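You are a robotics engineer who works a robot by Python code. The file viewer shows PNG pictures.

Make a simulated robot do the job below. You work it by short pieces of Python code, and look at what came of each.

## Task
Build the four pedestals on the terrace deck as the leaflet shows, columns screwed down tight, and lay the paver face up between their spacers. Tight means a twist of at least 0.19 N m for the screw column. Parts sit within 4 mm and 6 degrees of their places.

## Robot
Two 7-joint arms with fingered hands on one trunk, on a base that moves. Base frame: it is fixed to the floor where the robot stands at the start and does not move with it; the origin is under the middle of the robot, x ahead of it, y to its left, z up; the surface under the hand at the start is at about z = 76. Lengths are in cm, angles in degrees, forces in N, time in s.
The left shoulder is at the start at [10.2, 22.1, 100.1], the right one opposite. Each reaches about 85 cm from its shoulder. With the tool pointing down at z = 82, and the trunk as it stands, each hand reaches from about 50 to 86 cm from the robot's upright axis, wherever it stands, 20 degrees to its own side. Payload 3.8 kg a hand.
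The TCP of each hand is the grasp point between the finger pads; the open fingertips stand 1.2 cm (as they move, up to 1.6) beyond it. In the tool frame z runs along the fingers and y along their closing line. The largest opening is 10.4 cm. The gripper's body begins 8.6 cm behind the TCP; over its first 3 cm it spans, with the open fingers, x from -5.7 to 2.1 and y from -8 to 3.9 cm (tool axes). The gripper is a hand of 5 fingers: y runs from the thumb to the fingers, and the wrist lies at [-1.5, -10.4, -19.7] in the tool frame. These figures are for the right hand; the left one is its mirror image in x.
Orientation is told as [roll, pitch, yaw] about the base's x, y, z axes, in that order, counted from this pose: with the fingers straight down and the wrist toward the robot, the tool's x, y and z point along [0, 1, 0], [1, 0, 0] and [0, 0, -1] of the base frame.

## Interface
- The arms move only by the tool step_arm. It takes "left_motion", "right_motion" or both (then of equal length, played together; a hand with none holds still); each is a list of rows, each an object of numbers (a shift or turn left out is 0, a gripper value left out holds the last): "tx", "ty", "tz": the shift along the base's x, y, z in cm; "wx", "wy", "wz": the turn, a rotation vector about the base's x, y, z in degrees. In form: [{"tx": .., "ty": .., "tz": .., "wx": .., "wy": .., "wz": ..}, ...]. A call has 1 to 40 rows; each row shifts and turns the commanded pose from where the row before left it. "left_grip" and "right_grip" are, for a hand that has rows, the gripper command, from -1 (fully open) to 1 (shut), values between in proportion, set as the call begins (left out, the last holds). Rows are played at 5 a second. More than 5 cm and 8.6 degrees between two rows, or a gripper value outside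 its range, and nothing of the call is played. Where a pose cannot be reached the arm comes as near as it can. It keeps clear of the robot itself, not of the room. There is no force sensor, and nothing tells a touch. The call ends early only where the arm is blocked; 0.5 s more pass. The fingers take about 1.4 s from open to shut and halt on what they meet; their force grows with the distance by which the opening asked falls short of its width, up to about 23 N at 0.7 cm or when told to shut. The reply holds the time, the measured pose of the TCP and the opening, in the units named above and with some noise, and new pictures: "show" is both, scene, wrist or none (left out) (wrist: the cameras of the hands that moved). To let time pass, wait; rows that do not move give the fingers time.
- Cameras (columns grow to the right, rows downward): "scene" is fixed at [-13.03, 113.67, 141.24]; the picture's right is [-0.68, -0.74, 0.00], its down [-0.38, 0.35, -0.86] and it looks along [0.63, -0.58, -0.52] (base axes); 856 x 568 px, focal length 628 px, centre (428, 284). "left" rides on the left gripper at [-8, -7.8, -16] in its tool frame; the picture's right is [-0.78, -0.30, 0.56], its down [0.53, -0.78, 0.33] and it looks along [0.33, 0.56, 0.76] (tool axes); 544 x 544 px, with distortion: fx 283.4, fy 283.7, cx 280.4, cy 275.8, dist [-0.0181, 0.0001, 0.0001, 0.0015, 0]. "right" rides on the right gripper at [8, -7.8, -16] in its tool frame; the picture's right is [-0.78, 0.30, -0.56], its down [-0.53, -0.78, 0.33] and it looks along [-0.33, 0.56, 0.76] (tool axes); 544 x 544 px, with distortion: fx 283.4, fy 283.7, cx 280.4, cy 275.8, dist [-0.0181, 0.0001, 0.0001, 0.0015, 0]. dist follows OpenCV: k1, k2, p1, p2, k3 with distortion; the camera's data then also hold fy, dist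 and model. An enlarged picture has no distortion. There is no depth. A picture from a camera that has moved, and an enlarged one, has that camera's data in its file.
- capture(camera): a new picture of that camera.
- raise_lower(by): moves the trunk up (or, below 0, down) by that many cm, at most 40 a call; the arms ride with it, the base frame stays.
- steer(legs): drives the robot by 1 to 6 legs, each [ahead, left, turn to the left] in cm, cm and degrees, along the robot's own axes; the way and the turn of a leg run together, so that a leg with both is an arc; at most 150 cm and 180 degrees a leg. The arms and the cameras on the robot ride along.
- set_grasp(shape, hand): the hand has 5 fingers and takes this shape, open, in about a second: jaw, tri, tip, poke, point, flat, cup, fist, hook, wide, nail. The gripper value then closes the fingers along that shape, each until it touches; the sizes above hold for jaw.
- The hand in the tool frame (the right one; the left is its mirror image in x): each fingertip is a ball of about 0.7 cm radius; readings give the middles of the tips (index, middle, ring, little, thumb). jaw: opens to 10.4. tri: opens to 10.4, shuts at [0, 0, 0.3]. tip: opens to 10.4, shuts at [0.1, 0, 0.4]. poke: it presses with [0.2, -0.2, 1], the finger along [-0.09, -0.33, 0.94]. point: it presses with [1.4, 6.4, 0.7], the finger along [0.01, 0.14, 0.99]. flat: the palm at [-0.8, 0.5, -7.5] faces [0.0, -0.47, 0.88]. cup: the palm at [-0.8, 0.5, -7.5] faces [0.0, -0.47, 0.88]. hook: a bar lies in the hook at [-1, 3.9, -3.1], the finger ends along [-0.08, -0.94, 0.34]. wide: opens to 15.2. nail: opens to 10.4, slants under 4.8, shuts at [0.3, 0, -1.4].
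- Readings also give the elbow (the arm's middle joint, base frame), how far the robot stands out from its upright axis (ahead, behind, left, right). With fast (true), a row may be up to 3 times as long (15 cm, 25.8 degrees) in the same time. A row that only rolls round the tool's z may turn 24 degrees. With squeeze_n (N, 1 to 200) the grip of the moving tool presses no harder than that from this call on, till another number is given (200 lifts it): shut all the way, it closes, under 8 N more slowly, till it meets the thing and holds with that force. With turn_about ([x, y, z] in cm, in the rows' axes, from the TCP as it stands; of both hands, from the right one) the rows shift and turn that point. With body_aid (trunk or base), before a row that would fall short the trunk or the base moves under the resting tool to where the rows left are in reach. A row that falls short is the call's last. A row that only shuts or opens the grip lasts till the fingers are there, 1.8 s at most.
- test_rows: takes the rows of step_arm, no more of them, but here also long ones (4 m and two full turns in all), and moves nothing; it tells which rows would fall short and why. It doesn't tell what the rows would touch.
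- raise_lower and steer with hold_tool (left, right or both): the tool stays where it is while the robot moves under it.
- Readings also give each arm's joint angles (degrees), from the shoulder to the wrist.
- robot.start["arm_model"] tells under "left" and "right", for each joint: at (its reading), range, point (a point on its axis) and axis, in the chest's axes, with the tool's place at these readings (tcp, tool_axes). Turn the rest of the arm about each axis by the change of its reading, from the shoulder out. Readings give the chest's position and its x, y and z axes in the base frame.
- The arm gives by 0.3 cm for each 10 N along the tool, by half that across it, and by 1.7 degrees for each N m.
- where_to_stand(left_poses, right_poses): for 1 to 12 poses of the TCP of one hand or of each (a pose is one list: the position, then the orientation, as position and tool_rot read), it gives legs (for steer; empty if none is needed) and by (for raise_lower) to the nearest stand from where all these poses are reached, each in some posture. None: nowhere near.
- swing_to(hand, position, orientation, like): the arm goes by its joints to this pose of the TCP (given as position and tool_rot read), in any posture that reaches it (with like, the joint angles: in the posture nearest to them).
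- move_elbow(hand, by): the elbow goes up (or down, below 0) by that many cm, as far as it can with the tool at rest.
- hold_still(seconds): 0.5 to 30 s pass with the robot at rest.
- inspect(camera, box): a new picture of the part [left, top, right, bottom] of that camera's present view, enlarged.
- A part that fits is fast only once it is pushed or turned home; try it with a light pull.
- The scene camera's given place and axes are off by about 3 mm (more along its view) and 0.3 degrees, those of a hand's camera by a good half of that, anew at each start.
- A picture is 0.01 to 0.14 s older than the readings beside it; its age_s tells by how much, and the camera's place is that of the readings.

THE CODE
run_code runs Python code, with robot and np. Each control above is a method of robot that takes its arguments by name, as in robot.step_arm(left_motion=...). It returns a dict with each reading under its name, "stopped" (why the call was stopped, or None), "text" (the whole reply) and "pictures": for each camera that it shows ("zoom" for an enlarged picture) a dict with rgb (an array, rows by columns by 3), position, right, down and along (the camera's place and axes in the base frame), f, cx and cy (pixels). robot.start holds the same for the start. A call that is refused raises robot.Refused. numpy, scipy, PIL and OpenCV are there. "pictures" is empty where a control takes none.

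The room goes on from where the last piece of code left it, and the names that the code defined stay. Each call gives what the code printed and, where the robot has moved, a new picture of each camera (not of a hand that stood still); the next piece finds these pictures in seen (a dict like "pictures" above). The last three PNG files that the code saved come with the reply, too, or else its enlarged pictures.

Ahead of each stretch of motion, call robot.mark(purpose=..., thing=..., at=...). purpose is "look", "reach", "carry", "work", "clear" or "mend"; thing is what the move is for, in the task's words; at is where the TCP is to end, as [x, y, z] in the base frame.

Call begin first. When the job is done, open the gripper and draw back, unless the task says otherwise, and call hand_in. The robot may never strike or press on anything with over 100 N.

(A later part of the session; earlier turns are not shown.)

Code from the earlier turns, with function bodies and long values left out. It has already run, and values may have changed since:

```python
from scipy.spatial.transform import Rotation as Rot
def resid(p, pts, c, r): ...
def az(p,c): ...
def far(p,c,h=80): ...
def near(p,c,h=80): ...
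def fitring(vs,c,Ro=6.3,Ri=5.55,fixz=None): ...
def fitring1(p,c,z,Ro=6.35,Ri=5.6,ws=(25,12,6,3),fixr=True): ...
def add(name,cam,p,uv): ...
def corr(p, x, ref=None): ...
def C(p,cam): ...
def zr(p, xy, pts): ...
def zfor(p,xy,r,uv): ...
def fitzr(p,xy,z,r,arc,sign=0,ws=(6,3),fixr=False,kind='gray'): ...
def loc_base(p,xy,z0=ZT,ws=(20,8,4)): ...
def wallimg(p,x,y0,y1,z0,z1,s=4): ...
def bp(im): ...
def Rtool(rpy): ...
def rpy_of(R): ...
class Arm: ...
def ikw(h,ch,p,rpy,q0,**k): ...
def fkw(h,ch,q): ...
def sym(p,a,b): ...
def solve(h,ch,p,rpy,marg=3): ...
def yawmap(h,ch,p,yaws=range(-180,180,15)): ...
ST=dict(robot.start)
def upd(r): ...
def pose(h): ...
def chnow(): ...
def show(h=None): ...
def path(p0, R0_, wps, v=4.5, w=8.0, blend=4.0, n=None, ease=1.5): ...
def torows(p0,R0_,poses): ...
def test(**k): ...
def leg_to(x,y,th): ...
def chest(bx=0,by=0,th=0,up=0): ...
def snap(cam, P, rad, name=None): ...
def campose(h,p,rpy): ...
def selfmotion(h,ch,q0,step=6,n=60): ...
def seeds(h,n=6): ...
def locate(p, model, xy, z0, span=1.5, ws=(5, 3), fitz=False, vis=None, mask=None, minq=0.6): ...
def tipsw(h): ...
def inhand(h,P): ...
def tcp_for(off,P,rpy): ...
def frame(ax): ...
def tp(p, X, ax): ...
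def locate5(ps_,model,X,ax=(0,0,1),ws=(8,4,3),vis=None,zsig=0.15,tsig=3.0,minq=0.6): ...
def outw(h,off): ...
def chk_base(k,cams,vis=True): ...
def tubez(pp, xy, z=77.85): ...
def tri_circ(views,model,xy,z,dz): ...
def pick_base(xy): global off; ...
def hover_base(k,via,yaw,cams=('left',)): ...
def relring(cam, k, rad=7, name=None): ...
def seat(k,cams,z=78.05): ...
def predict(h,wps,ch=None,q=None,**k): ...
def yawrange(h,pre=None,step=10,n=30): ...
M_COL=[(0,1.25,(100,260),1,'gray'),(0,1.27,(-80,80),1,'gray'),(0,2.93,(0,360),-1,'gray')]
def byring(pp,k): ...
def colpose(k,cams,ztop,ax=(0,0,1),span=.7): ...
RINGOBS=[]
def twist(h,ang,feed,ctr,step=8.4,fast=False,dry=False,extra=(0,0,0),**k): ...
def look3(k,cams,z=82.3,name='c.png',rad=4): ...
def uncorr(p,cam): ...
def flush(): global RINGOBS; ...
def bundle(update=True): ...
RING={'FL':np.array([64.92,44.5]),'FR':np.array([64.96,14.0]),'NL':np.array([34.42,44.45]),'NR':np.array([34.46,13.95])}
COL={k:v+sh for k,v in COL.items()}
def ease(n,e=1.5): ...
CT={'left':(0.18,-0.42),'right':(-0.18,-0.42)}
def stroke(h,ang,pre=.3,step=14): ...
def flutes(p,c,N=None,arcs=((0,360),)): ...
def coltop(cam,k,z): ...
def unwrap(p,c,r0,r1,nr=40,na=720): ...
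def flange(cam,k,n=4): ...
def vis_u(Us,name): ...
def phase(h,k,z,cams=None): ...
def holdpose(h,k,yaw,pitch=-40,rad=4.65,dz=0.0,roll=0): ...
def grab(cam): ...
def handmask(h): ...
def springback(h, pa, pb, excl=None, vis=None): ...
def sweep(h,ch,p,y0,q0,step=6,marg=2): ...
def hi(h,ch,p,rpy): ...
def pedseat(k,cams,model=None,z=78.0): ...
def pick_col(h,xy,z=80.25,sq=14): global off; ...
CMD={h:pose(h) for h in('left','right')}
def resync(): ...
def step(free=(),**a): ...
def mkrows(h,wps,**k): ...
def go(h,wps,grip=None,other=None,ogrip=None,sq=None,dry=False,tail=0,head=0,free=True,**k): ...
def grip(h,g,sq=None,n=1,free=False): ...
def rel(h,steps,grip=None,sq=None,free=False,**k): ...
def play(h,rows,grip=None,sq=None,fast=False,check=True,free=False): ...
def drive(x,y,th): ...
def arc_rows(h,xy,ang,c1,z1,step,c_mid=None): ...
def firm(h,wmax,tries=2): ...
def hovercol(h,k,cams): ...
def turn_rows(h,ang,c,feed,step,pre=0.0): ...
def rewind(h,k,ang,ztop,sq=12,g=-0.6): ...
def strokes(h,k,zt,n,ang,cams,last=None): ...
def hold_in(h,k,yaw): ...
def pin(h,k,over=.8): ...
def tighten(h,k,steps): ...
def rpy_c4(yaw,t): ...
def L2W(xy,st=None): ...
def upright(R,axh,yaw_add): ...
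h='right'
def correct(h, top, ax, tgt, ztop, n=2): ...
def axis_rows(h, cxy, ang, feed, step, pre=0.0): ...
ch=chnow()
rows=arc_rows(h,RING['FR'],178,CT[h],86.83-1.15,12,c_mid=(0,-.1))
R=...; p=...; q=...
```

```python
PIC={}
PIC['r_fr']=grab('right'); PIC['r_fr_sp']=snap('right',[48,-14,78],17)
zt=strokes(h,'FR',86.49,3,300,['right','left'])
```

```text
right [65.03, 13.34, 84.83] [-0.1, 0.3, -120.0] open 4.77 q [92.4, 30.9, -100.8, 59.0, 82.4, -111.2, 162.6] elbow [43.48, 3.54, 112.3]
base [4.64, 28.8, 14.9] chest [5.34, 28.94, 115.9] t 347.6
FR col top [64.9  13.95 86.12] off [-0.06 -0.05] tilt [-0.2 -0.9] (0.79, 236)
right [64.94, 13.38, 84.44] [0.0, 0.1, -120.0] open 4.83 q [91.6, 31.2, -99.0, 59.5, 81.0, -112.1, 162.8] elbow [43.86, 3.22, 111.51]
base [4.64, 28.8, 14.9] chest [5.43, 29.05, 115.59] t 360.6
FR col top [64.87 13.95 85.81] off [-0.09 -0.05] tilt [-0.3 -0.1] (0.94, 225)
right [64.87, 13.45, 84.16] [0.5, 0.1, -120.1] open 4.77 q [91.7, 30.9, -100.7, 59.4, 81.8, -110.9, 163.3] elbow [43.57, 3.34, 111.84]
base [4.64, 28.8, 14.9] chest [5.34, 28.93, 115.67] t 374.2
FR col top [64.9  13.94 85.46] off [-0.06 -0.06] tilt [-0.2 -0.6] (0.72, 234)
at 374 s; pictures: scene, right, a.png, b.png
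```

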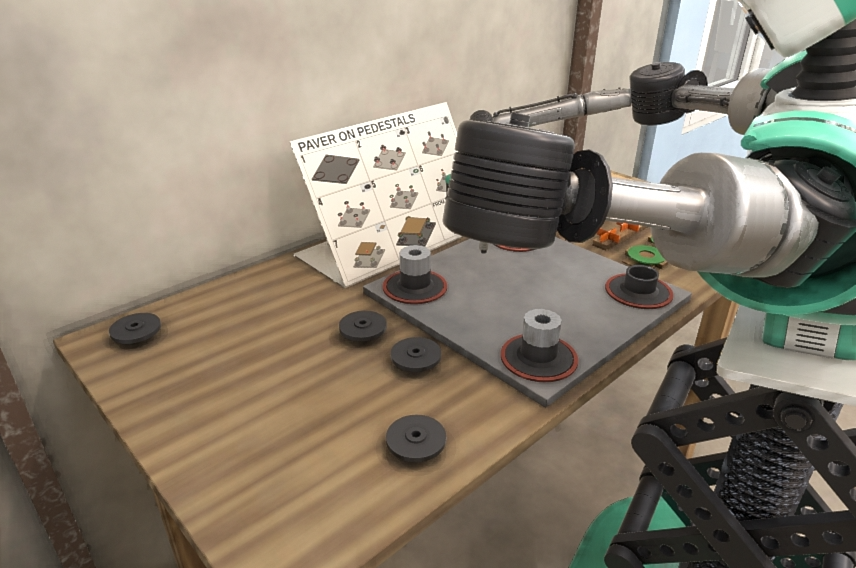

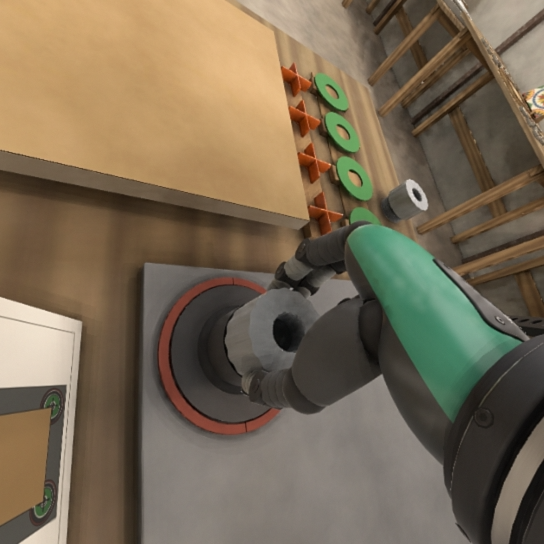

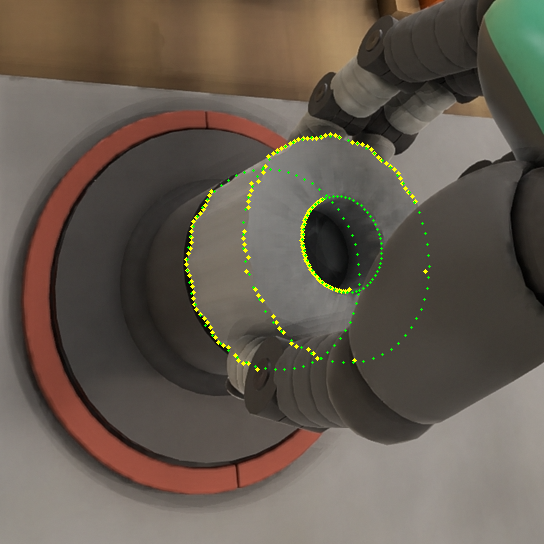

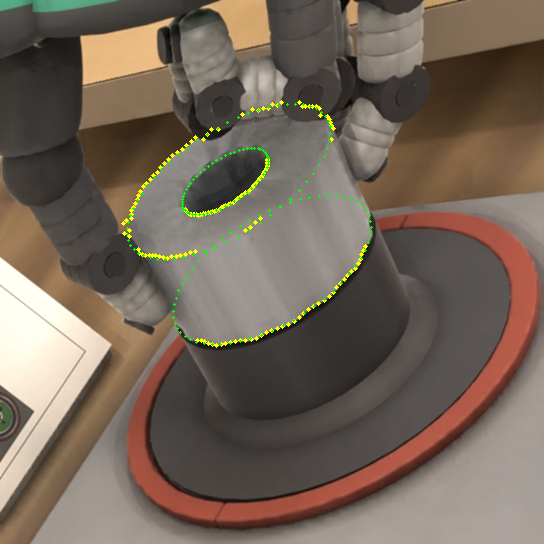

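```python
rewind(h,'FR',165,85.46,sq=17); 
stroke(h,150,pre=.5,step=12)
res=colpose('FR',['right','left'],85.37)
phase(h,'FR',85.37,[h])
tipL=np.array([-0.2,-0.2,0.3])
def holdpose0(k,yaw,pitch=-40,rad=4.65,tip=tipL):
    R=Rtool([0,pitch,yaw]); a=np.radians(yaw); ball=np.r_[RING[k]-rad*np.array([np.cos(a),np.sin(a)]),79.0]; return ball-R@tip,[0,pitch,yaw]
for yaw in (-25,-35,-45):
    T,rpy=holdpose0('FR',yaw); a=np.radians(yaw); back=-np.array([np.cos(a),np.sin(a),0])
    o=predict('left',[(T+back*4+[0,0,3.5],rpy),(T,rpy)]); print(yaw,T); print(np.array([x[0] for x in o]).round(0), o[-1][2].round(0))
```

```text
right [65.0, 13.66, 83.95] [0.2, 0.4, -104.5] open 4.82 q [93.5, 34.0, -103.6, 68.3, 76.6, -106.9, 153.8] elbow [43.2, 2.22, 112.93]
base [4.64, 28.8, 14.9] chest [5.27, 29.13, 115.8] t 383.8
FR col top [64.99 13.85 85.39] off [ 0.03 -0.15] tilt [-0.1 -0.2] (0.99, 220)
ribs [(0.05, 8.8)] hand yaw -104.5 ribs in hand 0.8
pred: max err 0.02 end q [ 62.  -3. -97.  70. -31. -38.  99.] critical elbow [27.1 53.3 98.1]
-25 [60.79 16.16 79.36]
[[ 117.   48. -118.  122.   55.  -26.   48.]
 [ 107.   44. -111.  121.   39.  -30.   61.]
 [  98.   39. -106.  119.   25.  -35.   70.]
 [  89.   33. -103.  115.   13.  -39.   76.]
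 [  82.   27. -101.  110.    3.  -43.   80.]
 [  76.   20.  -99.  104.   -6.  -45.   84.]
 [  70.   13.  -98.   97.  -15.  -46.   88.]
 [  65.    6.  -98.   86.  -25.  -45.   93.]
 [  63.   -1.  -97.   75.  -29.  -41.   97.]
 [  62.   -3.  -97.   70.  -31.  -38.   99.]] [27. 53. 98.]
pred: max err 0.01 end q [ 56.   1. -86.  69. -33. -20.  87.] critical elbow [25.2 54.8 96. ]
-35 [61.23 16.85 79.36]
[[ 117.   48. -118.  121.   56.  -25.   47.]
 [ 108.   44. -113.  120.   41.  -27.   58.]
 [  98.   40. -107.  117.   28.  -30.   66.]
 [  90.   35. -103.  113.   17.  -32.   71.]
 [  82.   29.  -99.  108.    7.  -33.   74.]
 [  75.   23.  -96.  102.   -3.  -33.   77.]
 [  67.   17.  -93.   95.  -13.  -31.   80.]
 [  60.   10.  -89.   85.  -24.  -27.   83.]
 [  57.    4.  -87.   74.  -30.  -22.   86.]
 [  56.    1.  -86.   69.  -33.  -20.   87.]] [25. 55. 96.]
pred: max err 0.01 end q [ 56.   2. -81.  64. -15.  -3.  65.] critical elbow [25.3 55.2 96.2]
-45 [61.79 17.46 79.36]
[[ 117.   48. -118.  121.   57.  -25.   46.]
 [ 108.   44. -113.  118.   43.  -24.   56.]
 [  97.   39. -107.  114.   30.  -24.   62.]
 [  87.   34. -102.  108.   19.  -23.   65.]
 [  78.   28.  -97.  101.    9.  -21.   67.]
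 [  70.   21.  -92.   93.   -0.  -17.   67.]
 [  61.   13.  -85.   82.  -10.  -10.   67.]
 [  57.    5.  -82.   69.  -14.   -6.   66.]
 [  56.    2.  -81.   64.  -15.   -3.   65.]] [25. 55. 96.]
at 384 s; pictures: scene, right, a.png, b.png
```

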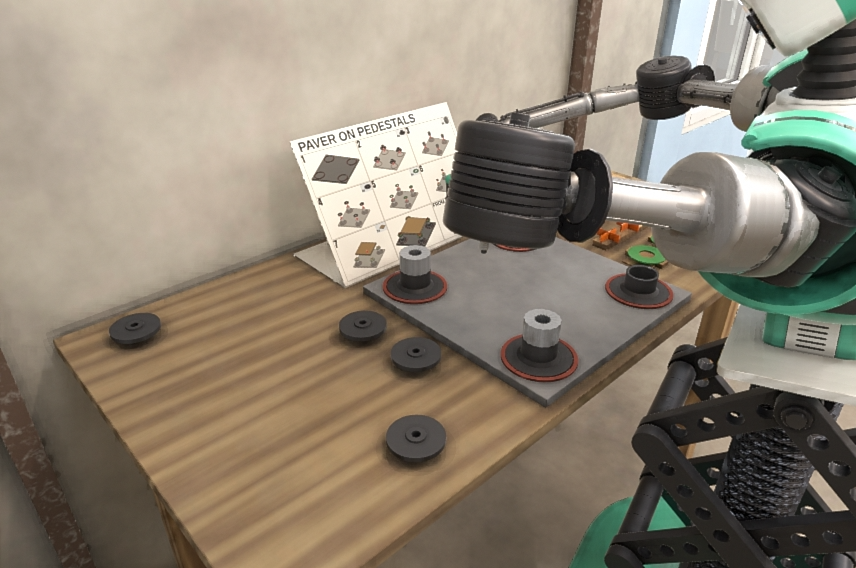

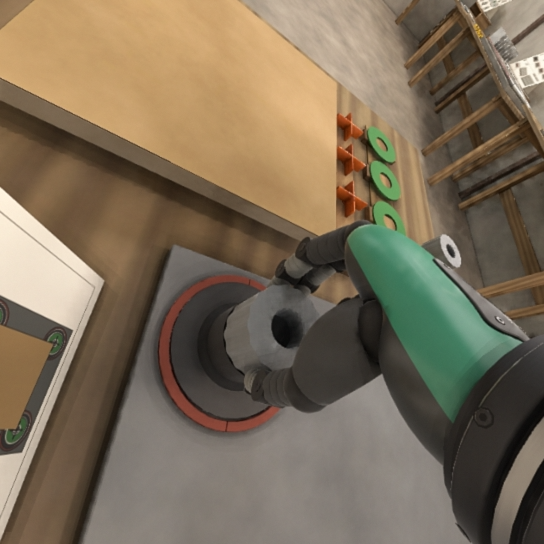

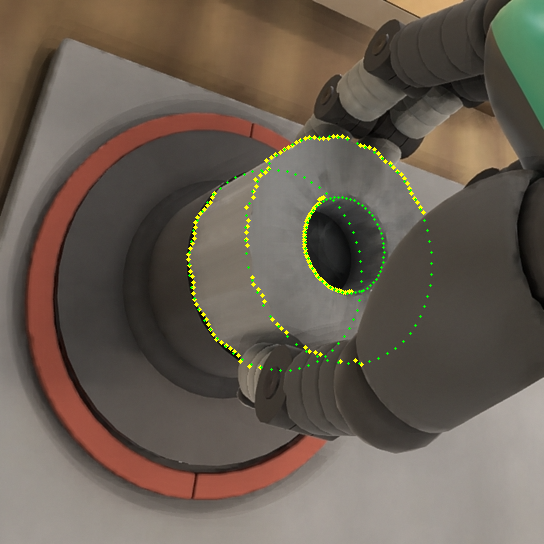

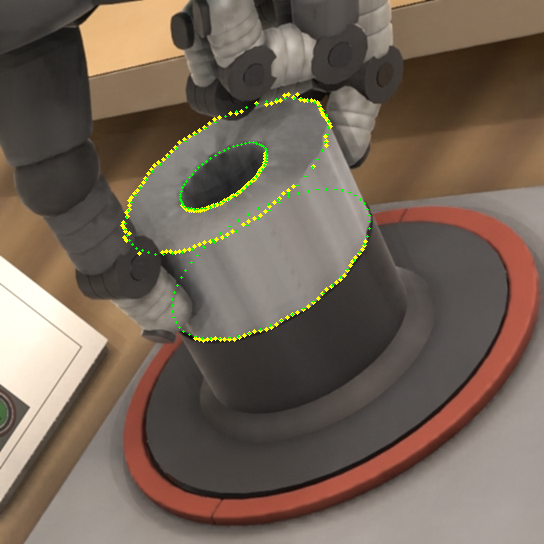

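```python
T,rpy=holdpose0('FR',-28)
robot.mark(purpose='reach',thing='base, to hold it still',at=T.round(1).tolist())
upd(robot.set_grasp(shape='poke',hand='left')); CMD['left']=pose('left'); print(ST['left_fingertips'])
hold_in('left','FR',-28)
look3('FR',['right','left','scene'],z=80,rad=8)
```

```text
[[-0.12, 0.45, 0.43], [0.93, -0.35, -4.48], [2.44, -0.77, -5.11], [3.84, -0.79, -5.64], [-1.08, 0.05, -3.81]]
pred: max err 0.01 end q [ 61.   1. -95.  74. -31. -35.  95.] critical elbow [26.6 55.  97.7]
left [60.07, 16.88, 79.98] [-0.1, -39.7, -28.0] open 0.0 q [61.2, 1.0, -94.5, 74.4, -30.3, -34.8, 94.3] elbow [26.78, 55.15, 97.62]
base [4.64, 28.8, 14.9] chest [5.29, 29.14, 115.79] t 387.9
tip [59.99 16.56 79.71] 5.589083576376706
at 388 s; pictures: scene, left, c.png
```

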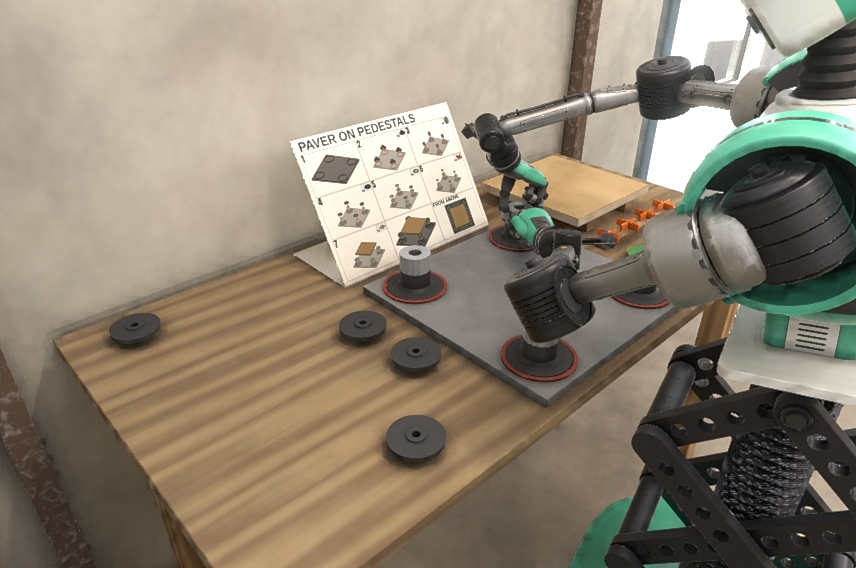

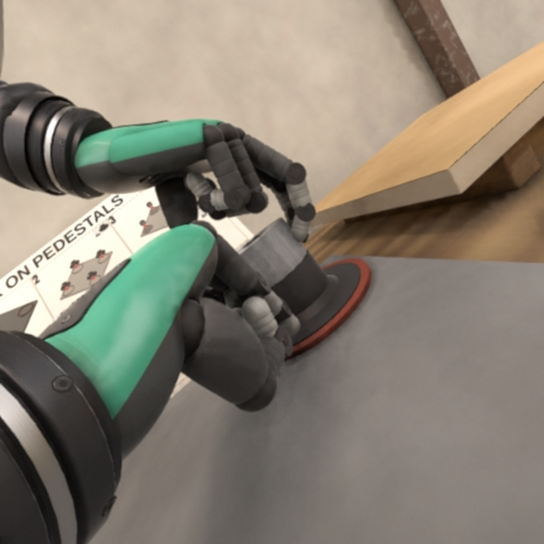

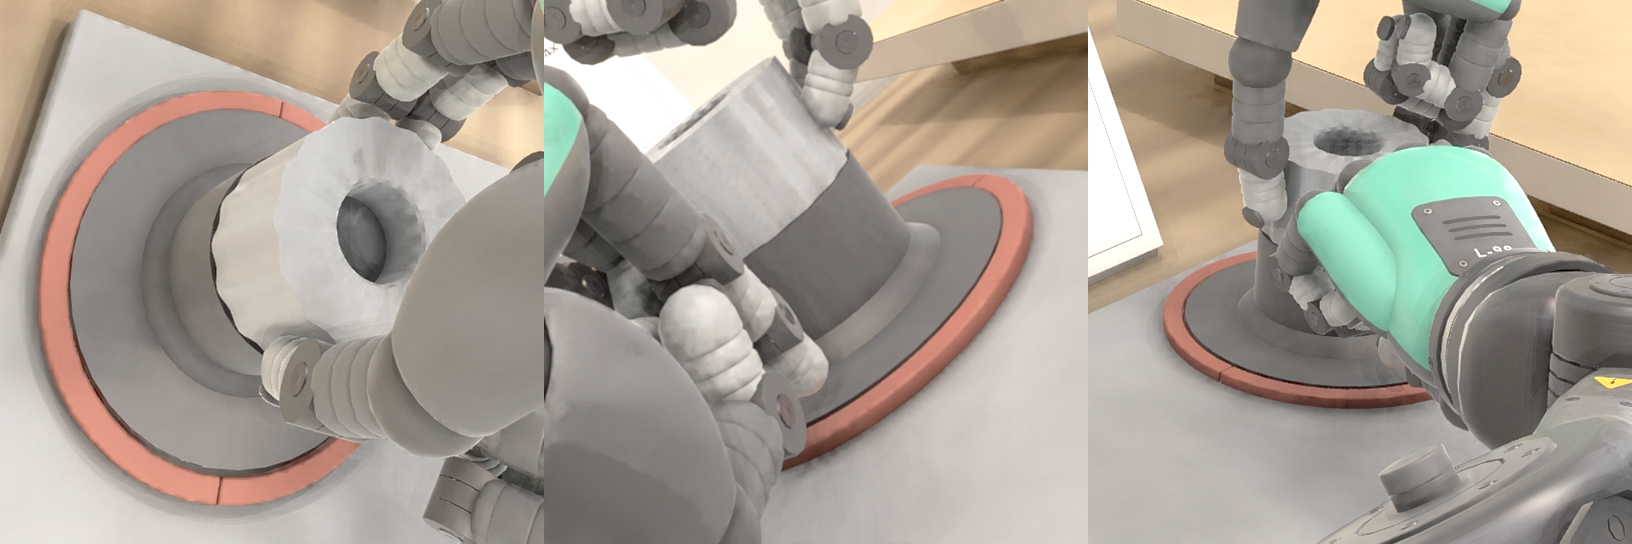

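```python
robot.mark(purpose='work',thing='base, holding it still',at=[60.9,16.4,79.0])
pin('left','FR',over=1.15)
phase(h,'FR',85.37,[h])
robot.mark(purpose='work',thing='screw column, tightening',at=[65.0,13.6,84.0])
tighten(h,'FR',[8,8])
look3('FR',['right','left'],z=81,rad=7)
```

```text
pinned [60.87, 16.35, 78.9] [60.92 16.34 78.16] [-0.19, 0.16, 0.31] [61.06 16.03 78.77]
ribs [(0.049, 7.3)] hand yaw -104.4 ribs in hand 21.7
lag 0.7 other [60.86, 16.33, 78.9] [-0.02, -3.81, 0.29]
ribs [(0.05, 2.5)] hand yaw -112.1 ribs in hand 2.1
lag 0.7 other [60.85, 16.35, 78.89] [-0.21, -3.79, 0.26]
ribs [(0.048, 19.4)] hand yaw -120.1 ribs in hand 4.5
at 391 s; pictures: scene, right, left, c.png
```

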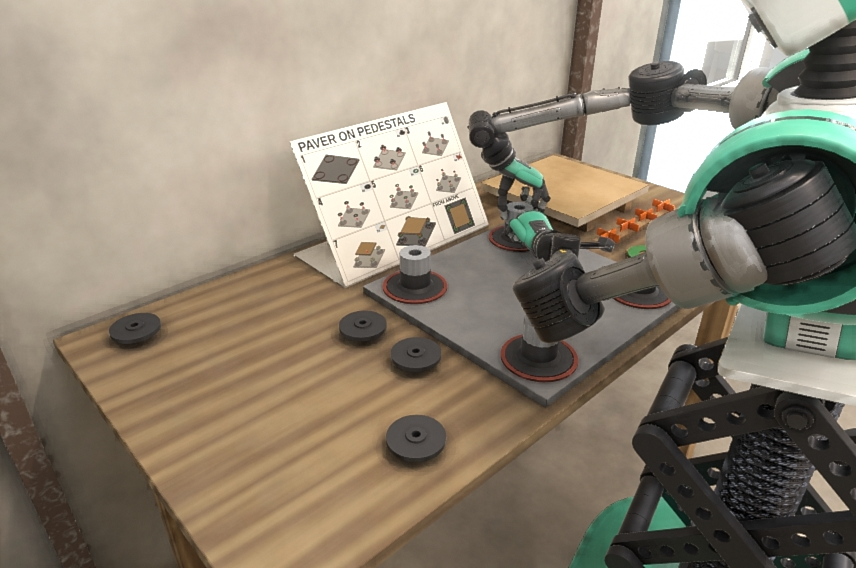

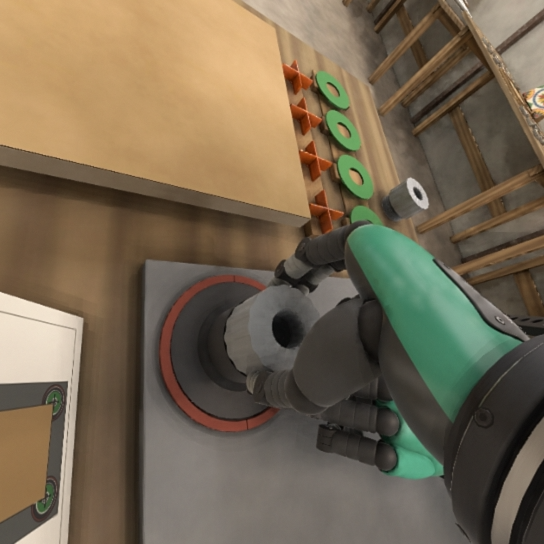

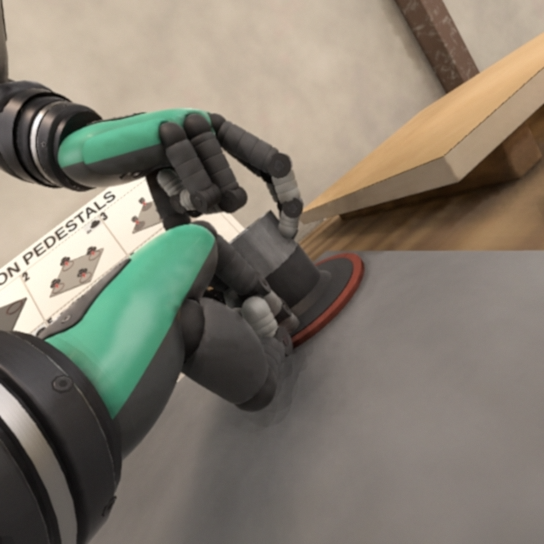

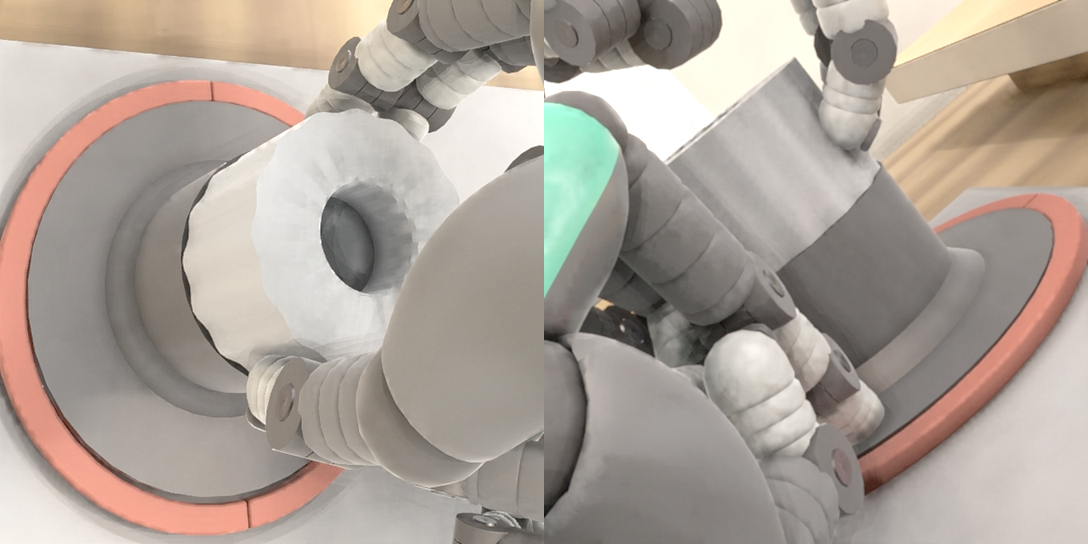

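```python
print(ST['right_joint angles'],tipsw('left')[0],ST['left_fingertips'][0])
print(test(right_motion=turn_rows(h,-8,CT[h],0.0,8)))
tighten(h,'FR',[7]); print(ST['right_joint angles'],tipsw('left')[0],ST['left_fingertips'][0],ST['right_fingertips'])
look3('FR',['right','left'],z=81,rad=7)
```

```text
[91.7, 30.0, -101.7, 57.6, 82.6, -110.0, 162.4] [61.05 16.03 78.76] [-0.19, 0.16, 0.31]
True
lag 1.4 other [60.84, 16.45, 78.93] [-0.27, -3.68, 0.35]
ribs [(0.052, 18.4)] hand yaw -126.4 ribs in hand 9.8
[90.7, 28.8, -100.2, 54.0, 84.5, -111.4, 166.3] [61.07 16.1  78.79] [-0.2, 0.19, 0.34] [[1.05, 2.69, 0.34], [-0.98, 2.79, 0.57], [-2.59, -0.4, -6.48], [-3.62, -0.59, -7.13], [-0.27, -3.68, 0.35]]
at 392 s; pictures: scene, right, c.png
```

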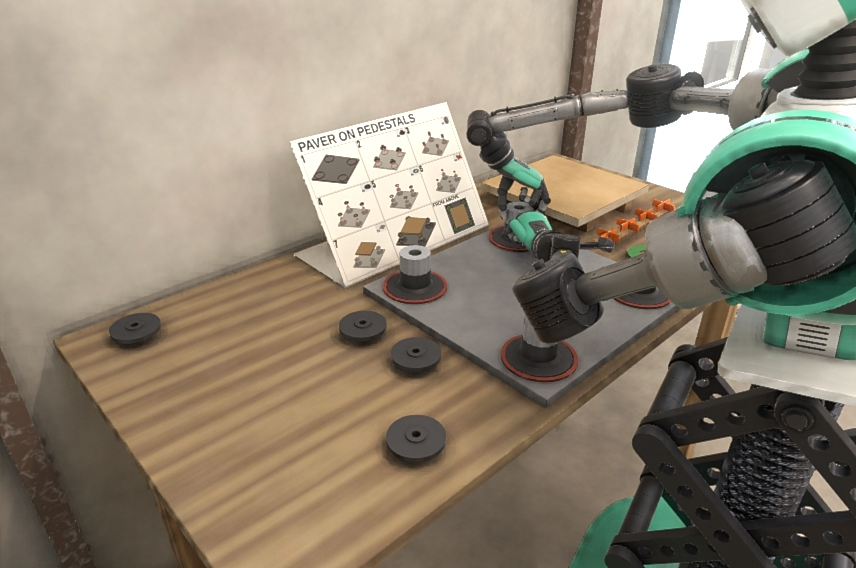

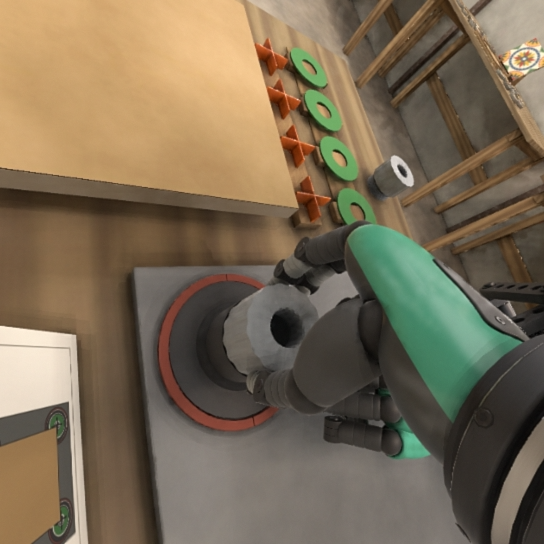

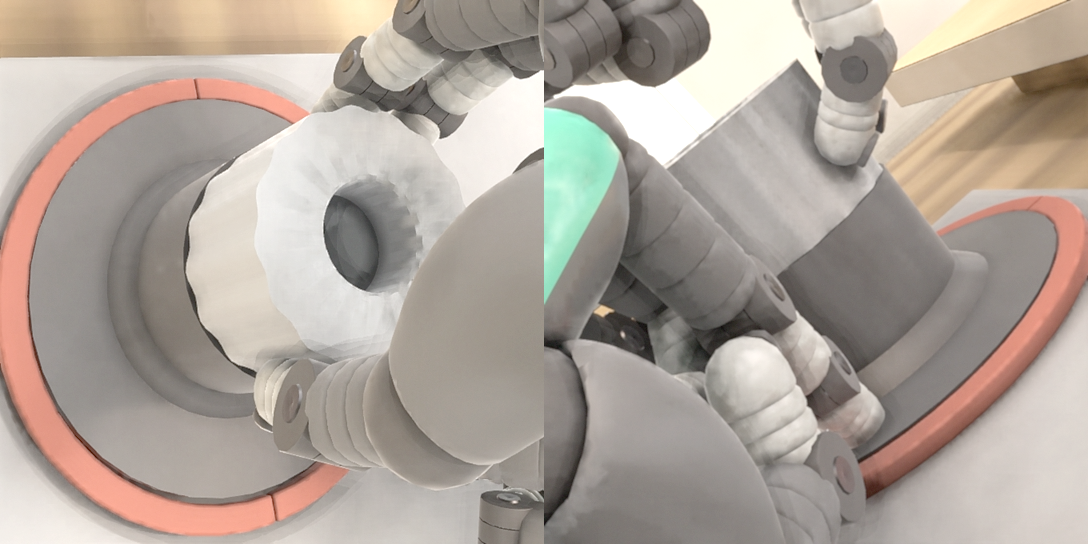

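```python
ch2=chest(-6,28,0,13)
def loc2now(P,st,rpy=None):
    # pose that, after driving to stand st, becomes the world pose P
    b=ST['base'] if 'base' in ST else None
    return b
print({k:v for k,v in ST.items() if k not in('text',) and 'finger' not in k})
```

```text
{'stopped': None, 'clock': 392.1, 'left_position': [60.84, 16.45, 78.93], 'left_tool_rot': [-0.1, -40.2, -27.9], 'left_opening': 0.0, 'left_shape': 'poke', 'left_joint angles': [59.2, -1.5, -93.5, 69.0, -34.7, -32.3, 96.9], 'left_elbow': [26.22, 53.89, 97.22], 'right_position': [64.76, 13.69, 83.9], 'right_tool_rot': [0.2, 0.2, -126.4], 'right_opening': 4.53, 'right_shape': 'tri', 'right_joint angles': [90.7, 28.8, -100.2, 54.0, 84.5, -111.4, 166.3], 'right_elbow': [43.64, 4.36, 111.49], 'trunk travel left (down, up)': [-23.1, 22.6], 'robot x, y, heading': [4.64, 28.81, 14.9], 'stands out': [67.6, 38.0, 35.0, 40.4], 'chest position': [5.22, 29.22, 115.97], 'chest axes': [[0.9572, 0.2576, -0.1319], [-0.2601, 0.9656, -0.0015], [0.1269, 0.0358, 0.9913]], 'pictures': {'scene': {'position': array([-13.03, 113.67, 141.24]), 'right': array([-0.68, -0.74,  0.  ]), 'down': array([-0.38,  0.35, -0.86]), 'along': array([ 0.63, -0.58, -0.52]), 'f': 627.8, 'cx': 428.0, 'cy': 284.0, 'age_s': 0.026, 'rgb': array([[[195, 181, 165],
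        [195, 182, 164],
        [195, 182, 165],
        ...,
        [105,  99,  92],
        [105,  99,  93],
        [106, 100,  94]],

       [[193, 181, 164],
        [193, 181, 164],
        [195, 182, 165],
        ...,
        [105,  99,  93],
        [105,  98,  93],
        [107, 100,  94]],

       [[193, 181, 163],
        [193, 181, 164],
        [193, 181, 165],
        ...,
        [104,  97,  91],
        [107, 100,  94],
        [106,  99,  93]],

       ...,

       [[ 97,  87,  74],
        [ 99,  90,  76],
        [ 98,  89,  76],
        ...,
        [ 29,  27,  23],
        [ 28,  26,  22],
        [ 25,  24,  20]],

       [[ 96,  86,  73],
        [ 98,  89,  76],
        [ 99,  90,  77],
        ...,
        [ 34,  33,  29],
        [ 34,  32,  28],
        [ 32,  31,  27]],

       [[ 98,  87,  75],
        [ 96,  87,  74],
        [ 97,  89,  75],
        ...,
        [ 33,  32,  27],
        [ 35,  34,  29],
        [ 34,  33,  28]]], shape=(568, 856, 3), dtype=uint8)}, 'right': {'position': array([ 50.61,   0.33, 123.88]), 'right': array([ 0.3 , -0.78,  0.56]), 'down': array([-0.78, -0.53, -0.33]), 'along': array([ 0.56, -0.33, -0.76]), 'f': 283.4, 'cx': 280.4, 'cy': 275.8, 'fy': 283.7, 'dist': array([-0.02,  0.  ,  0.  ,  0.  ,  0.  ]), 'model': 'radial', 'age_s': 0.037, 'rgb': array([[[255, 252, 230],
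        [255, 252, 231],
        [255, 251, 231],
        ...,
        [190, 177, 157],
        [191, 178, 158],
        [190, 177, 156]],

       [[255, 251, 230],
        [255, 251, 231],
        [255, 251, 232],
        ...,
        [189, 176, 156],
        [189, 176, 156],
        [190, 178, 158]],

       [[254, 250, 229],
        [255, 251, 231],
        [253, 248, 229],
        ...,
        [189, 177, 157],
        [188, 176, 157],
        [188, 176, 157]],

       ...,

       [[136, 110,  81],
        [137, 112,  82],
        [139, 114,  83],
        ...,
        [ 32,  29,  26],
        [ 32,  29,  26],
        [ 30,  28,  25]],

       [[137, 111,  80],
        [139, 113,  82],
        [142, 116,  85],
        ...,
        [ 32,  30,  26],
        [ 31,  29,  25],
        [ 32,  30,  26]],

       [[138, 114,  81],
        [139, 114,  82],
        [141, 116,  85],
        ...,
        [ 32,  29,  26],
        [ 31,  28,  25],
        [ 31,  28,  26]]], shape=(544, 544, 3), dtype=uint8)}, 'left': {'position': array([ 37.35,  30.89, 114.96]), 'right': array([-0.3 , -0.78, -0.56]), 'down': array([-0.78,  0.53, -0.33]), 'along': array([ 0.55,  0.33, -0.76]), 'f': 283.4, 'cx': 280.4, 'cy': 275.8, 'fy': 283.7, 'dist': array([-0.02,  0.  ,  0.  ,  0.  ,  0.  ]), 'model': 'radial', 'age_s': 0.025, 'rgb': array([[[171, 154, 137],
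        [171, 154, 137],
        [172, 154, 137],
        ...,
        [195, 154, 107],
        [195, 154, 106],
        [195, 155, 106]],

       [[172, 154, 137],
        [172, 154, 137],
        [172, 154, 137],
        ...,
        [194, 153, 107],
        [194, 152, 106],
        [193, 152, 106]],

       [[172, 155, 137],
        [172, 154, 137],
        [173, 155, 138],
        ...,
        [195, 154, 107],
        [194, 153, 106],
        [194, 153, 106]],

       ...,

       [[ 18,  18,  17],
        [ 22,  22,  20],
        [ 25,  25,  22],
        ...,
        [113,  87,  66],
        [112,  87,  66],
        [112,  87,  65]],

       [[ 19,  18,  17],
        [ 20,  20,  18],
        [ 24,  24,  21],
        ...,
        [115,  89,  67],
        [112,  86,  64],
        [112,  86,  65]],

       [[ 18,  19,  16],
        [ 20,  21,  18],
        [ 24,  24,  22],
        ...,
        [116,  90,  68],
        [114,  89,  67],
        [114,  88,  67]]], shape=(544, 544, 3), dtype=uint8)}}, 'arm_model': {'left': {'at': [49.58, 62.92, 20.64, 121.08, 72.11, -114.35, 20.72], 'range': [[-66.0, 170.0], [-23.0, 147.0], [-147.0, 147.0], [2.0, 144.0], [-164.0, 164.0], [-115.0, 115.0], [-172.0, 172.0]], 'point': [[3.96, 15.2, 0.02], [3.96, 22.1, 0.02], [6.99, 29.9, -2.57], [15.17, 48.58, -5.88], [18.03, 47.7, 4.6], [21.06, 40.51, 25.49], [25.61, 40.51, 22.41]], 'axis': [[0.0, -1.0, -0.0001], [0.6481, 0.0, 0.7616], [-0.3466, -0.8904, 0.2949], [0.863, -0.4259, -0.2715], [-0.1357, 0.3223, -0.9369], [-0.1979, -0.9354, -0.2931], [-0.8285, -0.0002, 0.56]], 'slides': [False, False, False, False, False, False, False], 'tcp': [37.34, 39.01, 10.23], 'tool_axes': [[-0.0002, 1.0, 0.0], [0.9458, 0.0002, 0.3247], [0.3247, 0.0001, -0.9458]]}, 'right': {'at': [122.34, 26.72, -59.81, 89.31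, -112.24, 107.51, -126.51], 'range': [[-66.0, 170.0], [-23.0, 147.0], [-147.0, 147.0], [2.0, 144.0], [-164.0, 164.0], [-115.0, 115.0], [-172.0, 172.0]], 'point': [[3.96, -15.22, 0.02], [3.96, -22.12, 0.01], [10.57, -26.06, 4.2], [26.17, -32.97, 15.85], [29.11, -26.28, 23.94], [30.63, -9.19, 38.18], [35.19, -9.18, 35.1]], 'axis': [[0.0, -1.0, -0.0001], [0.5353, 0.0001, -0.8447], [0.7545, -0.4497, 0.4781], [-0.6537, -0.4492, 0.609], [0.0682, 0.7665, 0.6386], [-0.4502, 0.5949, -0.6659], [0.8285, 0.0002, -0.56]], 'slides': [False, False, False, False, False, False, False], 'tcp': [46.92, -7.68, 22.92], 'tool_axes': [[-0.0002, 1.0, 0.0001], [0.9458, 0.0001, 0.3246], [0.3246, 0.0001, -0.9458]]}}, "left joints allow a turn about the tool's z of": [110.0, -50.0], "right joints allow a turn about the tool's z of": [10.0, -160.0]}
at 392 s; pictures: none, as the robot has not moved
```

```python
def pre(P,rpy,st):
    # the pose now that becomes (P, rpy) after driving to stand st
    a=np.radians(st[2]); d=np.array(P[:2])-st[:2]; l=[d[0]*np.cos(a)+d[1]*np.sin(a),-d[0]*np.sin(a)+d[1]*np.cos(a)]
    return np.r_[L2W(l),P[2]],[rpy[0],rpy[1],rpy[2]+ST['robot x, y, heading'][2]-st[2]]
st=(-6,28,0); ch2=chest(*st,13)
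c3=locate(snap('right',[*COL['C3'],80],6),M_COL,COL['C3'],81.4,span=1.5,vis='a.png'); print(c3)
PR,rR=pre([*c3[0][:2],90],[0,0,80],st); print(PR,rR)
wR=[([64.7,13.7,89],[0,0,-105]),([60,10,92],[0,0,0]),(PR,rR)]
o=predict('right',wR); q=o[-1][0]
o=predict('right',[([*c3[0][:2],80.3],None),([*c3[0][:2],90],None),([*RING['NR'],90],[0,0,105]),([*RING['NR'],85.8],None)],ch=ch2,q=q); print(np.array([x[0] for x in o]).round(0)[::3]); print(sweep('right',ch2,np.array([*RING['NR'],85.]),105,o[-1][0]))
PL,rL=pre([28,35,95],[0,-15,-60],st); print(PL,rL)
o=predict('left',[([57,18.5,83],None),([47,30,93],[0,-25,-35]),(PL,rL)]); q=o[-1][0]; print(np.array([x[0] for x in o]).round(0)[::2])
for yaw in (-50,-60,-70):
    T,rpy=holdpose0('NR',yaw); a=np.radians(yaw); back=-np.array([np.cos(a),np.sin(a),0])
    o=predict('left',[(T+back*4+[0,0,3.5],rpy),(T,rpy)],ch=ch2,q=q); print(yaw,T); print(np.array([x[0] for x in o]).round(0)[::2], o[-1][2].round(0), o[-1][3].round(0))
```

```text
(array([32.01, -7.97, 81.4 ]), 1.04, 155)
[50.62  3.82 90.  ] [0, 0, 94.9]
pred: max err 0.02 end q [ 114.   95. -115.  107.  122.  -70.  -76.] critical elbow [ 43.6   4.3 112.2]
pred: max err 0.00 end q [ 106.   58. -116.  109.  125.  -54.  -73.] critical elbow [ 16.5 -17.6 116.4]
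[[ 113.   94. -116.  107.  122.  -68.  -77.]
 [ 113.   94. -116.  108.  122.  -67.  -76.]
 [ 113.   79. -116.  114.  124.  -63.  -71.]
 [ 108.   59. -115.  110.  126.  -55.  -72.]]
{1: (243, array([ 20., -13., 109.])), -1: (-87, array([ 17., -15., 104.]))}
[35.7  44.32 95.  ] [0, -15, -45.1]
pred: max err 1.35 end q [ 80.  76. -81. 143.  76. -37.   8.] critical elbow [26.2 55.2 97.5]
[[  60.    1.  -94.   74.  -32.  -35.   95.]
 [  67.   15.  -96.  100.  -15.  -43.   83.]
 [  80.   29.  -97.  119.    6.  -46.   74.]
 [  91.   44. -100.  133.   24.  -42.   65.]
 [ 104.   63. -109.  143.   45.  -32.   45.]
 [  80.   76.  -81.  143.   76.  -37.    8.]]
pred: max err 0.27 end q [ 22.  35. -66. 117. -28. -22.  56.] critical elbow [ 6.1 64.5 90.6]
-50 [31.6  17.67 79.36]
[[ 75.  74. -80. 143.  69. -35.  12.]
 [ 48.  62. -74. 141.  16. -31.  42.]
 [ 21.  44. -66. 128. -26. -25.  57.]
 [ 22.  35. -66. 117. -28. -22.  56.]] [ 6. 64. 91.] [19. 34. 88.]
pred: max err 0.01 end q [ 31.  39. -70. 114.  -9. -11.  44.] critical elbow [ 9.5 66.2 93. ]
-60 [32.29 18.11 79.36]
[[ 78.  75. -83. 143.  70. -34.  11.]
 [ 58.  64. -82. 138.  27. -23.  35.]
 [ 31.  48. -69. 124.  -7. -13.  46.]
 [ 31.  39. -70. 114.  -9. -11.  44.]] [ 9. 66. 93.] [23. 37. 88.]
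pred: max err 0.01 end q [ 48.  41. -83. 108.  32.   0.  14.] critical elbow [14.6 67.2 97.2]
-70 [33.04 18.43 79.36]
[[ 78.  75. -83. 142.  73. -34.   9.]
 [ 65.  65. -87. 134.  49. -17.  15.]
 [ 51.  51. -84. 118.  33.  -0.  16.]
 [ 48.  41. -83. 108.  32.   0.  14.]] [15. 67. 97.] [27. 38. 88.]
at 392 s; pictures: a.png
```

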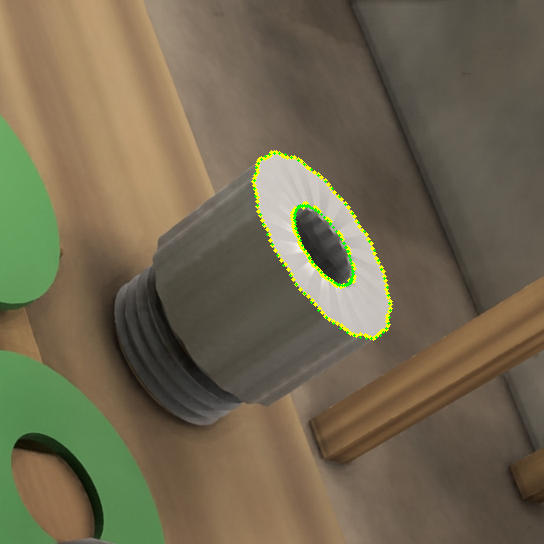

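```python
COL['C3']=c3[0][:2]
PL,rL=pre([35,33,94],[0,-20,-58],st); print(PL,rL)
wL=[([57.5,18.2,82.5],None),([50,30,91],[0,-28,-35]),(PL,rL)]
o=predict('left',wL); print(np.array([x[0] for x in o]).round(0)[::2])
if max(x[1] for x in o)<.1:
    robot.mark(purpose='clear',thing='screw column and base',at=[64.8,13.7,89])
    grip('right',-.6,free=True)
    wR=[([64.8,13.7,89],[0,0,-112]),([60,10,92],[0,0,-10]),(PR,rR)]
    rows=mkrows('right',wR,w=14); rl=mkrows('left',wL,n=len(rows)); print(len(rows))
    if test(right_motion=rows,left_motion=rl):
        robot.mark(purpose='reach',thing='screw column',at=[32.0,-8.0,80.3])
        step(free=('left','right'),right_motion=rows,left_motion=rl,fast=True); show()
        pedseat('FR',['left','scene'])
```

```text
[42.98 44.18 94.  ] [0, -20, -43.1]
pred: max err 0.01 end q [ 122.   63. -129.  134.   55.  -16.   36.] critical elbow [26.2 55.2 97.5]
[[  60.    1.  -94.   74.  -32.  -35.   95.]
 [  68.   16.  -96.   99.  -15.  -41.   84.]
 [  81.   31.  -98.  116.    5.  -41.   75.]
 [  93.   47. -105.  128.   22.  -32.   65.]
 [ 115.   61. -123.  134.   47.  -19.   43.]]
18
left [43.04, 44.18, 93.95] [0.2, -20.0, -43.1] open 0.0 q [123.1, 63.8, -128.4, 134.7, 57.8, -16.9, 33.2] elbow [10.8, 79.39, 119.75]
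right [50.47, 3.81, 90.04] [0.0, 0.0, 94.9] open 8.45 q [109.7, 95.3, -109.7, 108.8, 122.2, -70.0, -74.7] elbow [22.84, -19.3, 114.04]
base [4.64, 28.8, 14.9] chest [5.46, 29.02, 115.41] t 399.2
FR offset [-0.34  0.28] z 78.28 tilt deg [ 0.1 -0.3] (0.72, 275)
at 399 s; pictures: scene, right, left, a.png, b.png
```

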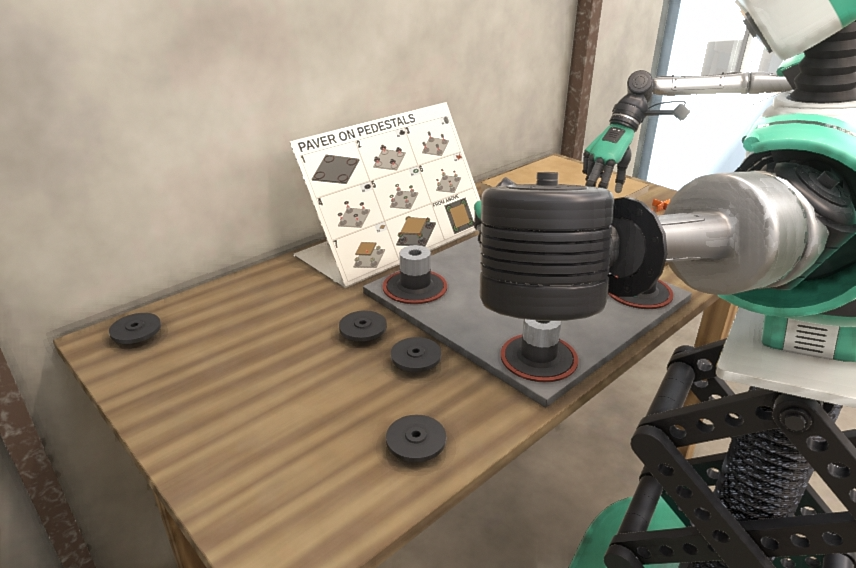

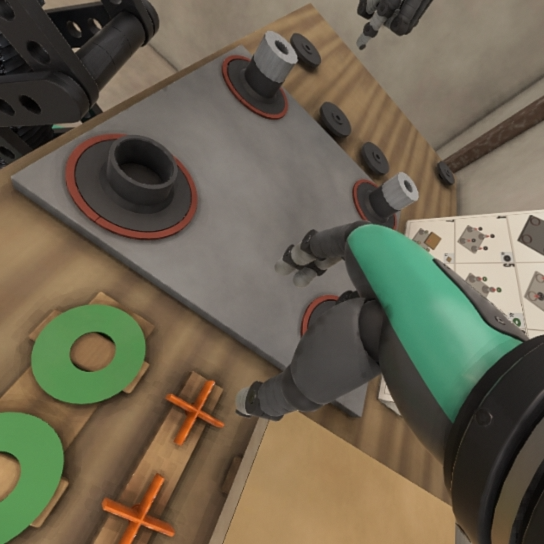

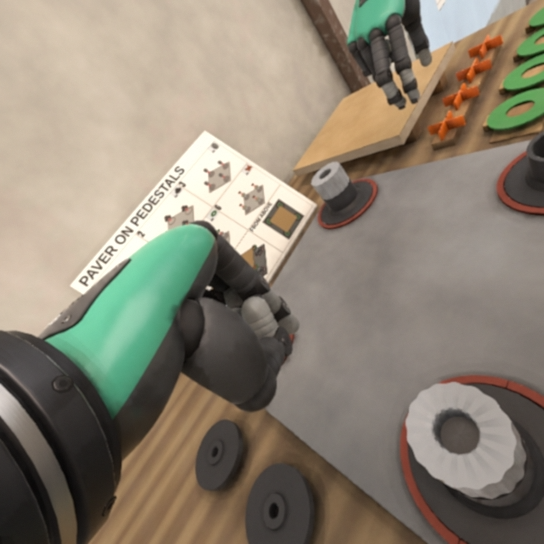

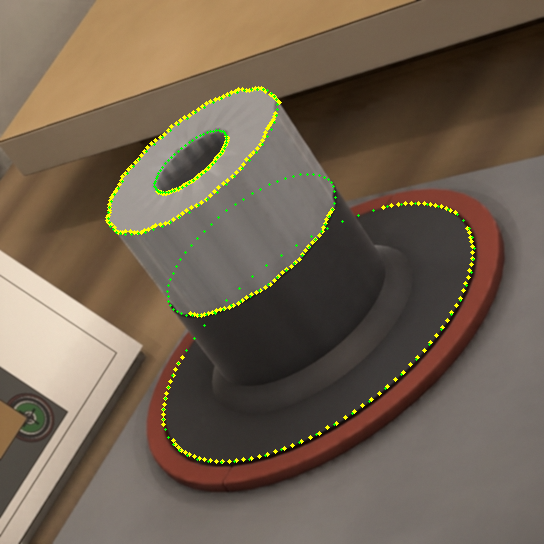

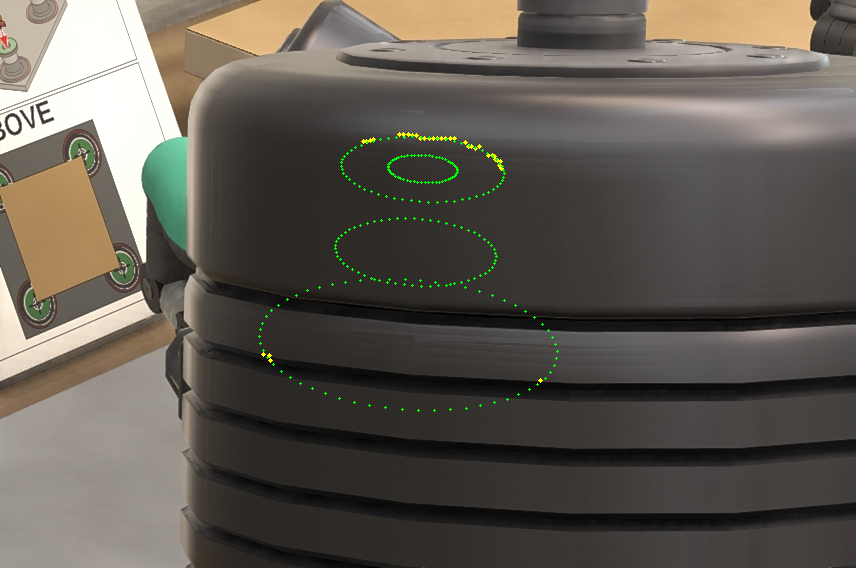

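```python
RINGOBS.pop()
PIC['r_a']=grab('right'); PIC['r_a_s1']=snap('right',[51.76,-1.76,78.5],5,'a.png'); PIC['r_a_p1']=snap('right',[41.77,-1.54,77.5],7,'b.png'); PIC['r_a_s2']=snap('right',[51.76,-9.76,78.5],5)
PIC['l_a']=snap('left',[48,-12,78],16,'c.png')
r_=seat('NR',['right'])
drive(*st); show()
c3=locate(snap('right',[*COL['C3'],80],6),M_COL,COL['C3'],81.4,span=1.5); print(c3)
```

```text
NR offset [-0.02  0.04] z 77.94 tilt deg [ 0.1 -0.2] (0.24, 162)
left [35.41, 32.98, 94.04] [0.1, -19.8, -58.0] open 0.0 q [123.0, 63.8, -128.2, 134.8, 57.7, -17.0, 33.3] elbow [13.36, 75.43, 119.57]
right [31.92, -7.8, 89.9] [0.1, 0.1, 79.9] open 8.45 q [109.7, 95.3, -109.6, 108.8, 122.2, -70.0, -74.6] elbow [-0.81, -23.35, 114.11]
base [-6.29, 28.01, 0.2] chest [-4.82, 28.05, 115.49] t 401.1
(array([32.09, -8.01, 81.4 ]), 1.04, 109)
at 401 s; pictures: scene, right, left, c.png, a.png, b.png
```

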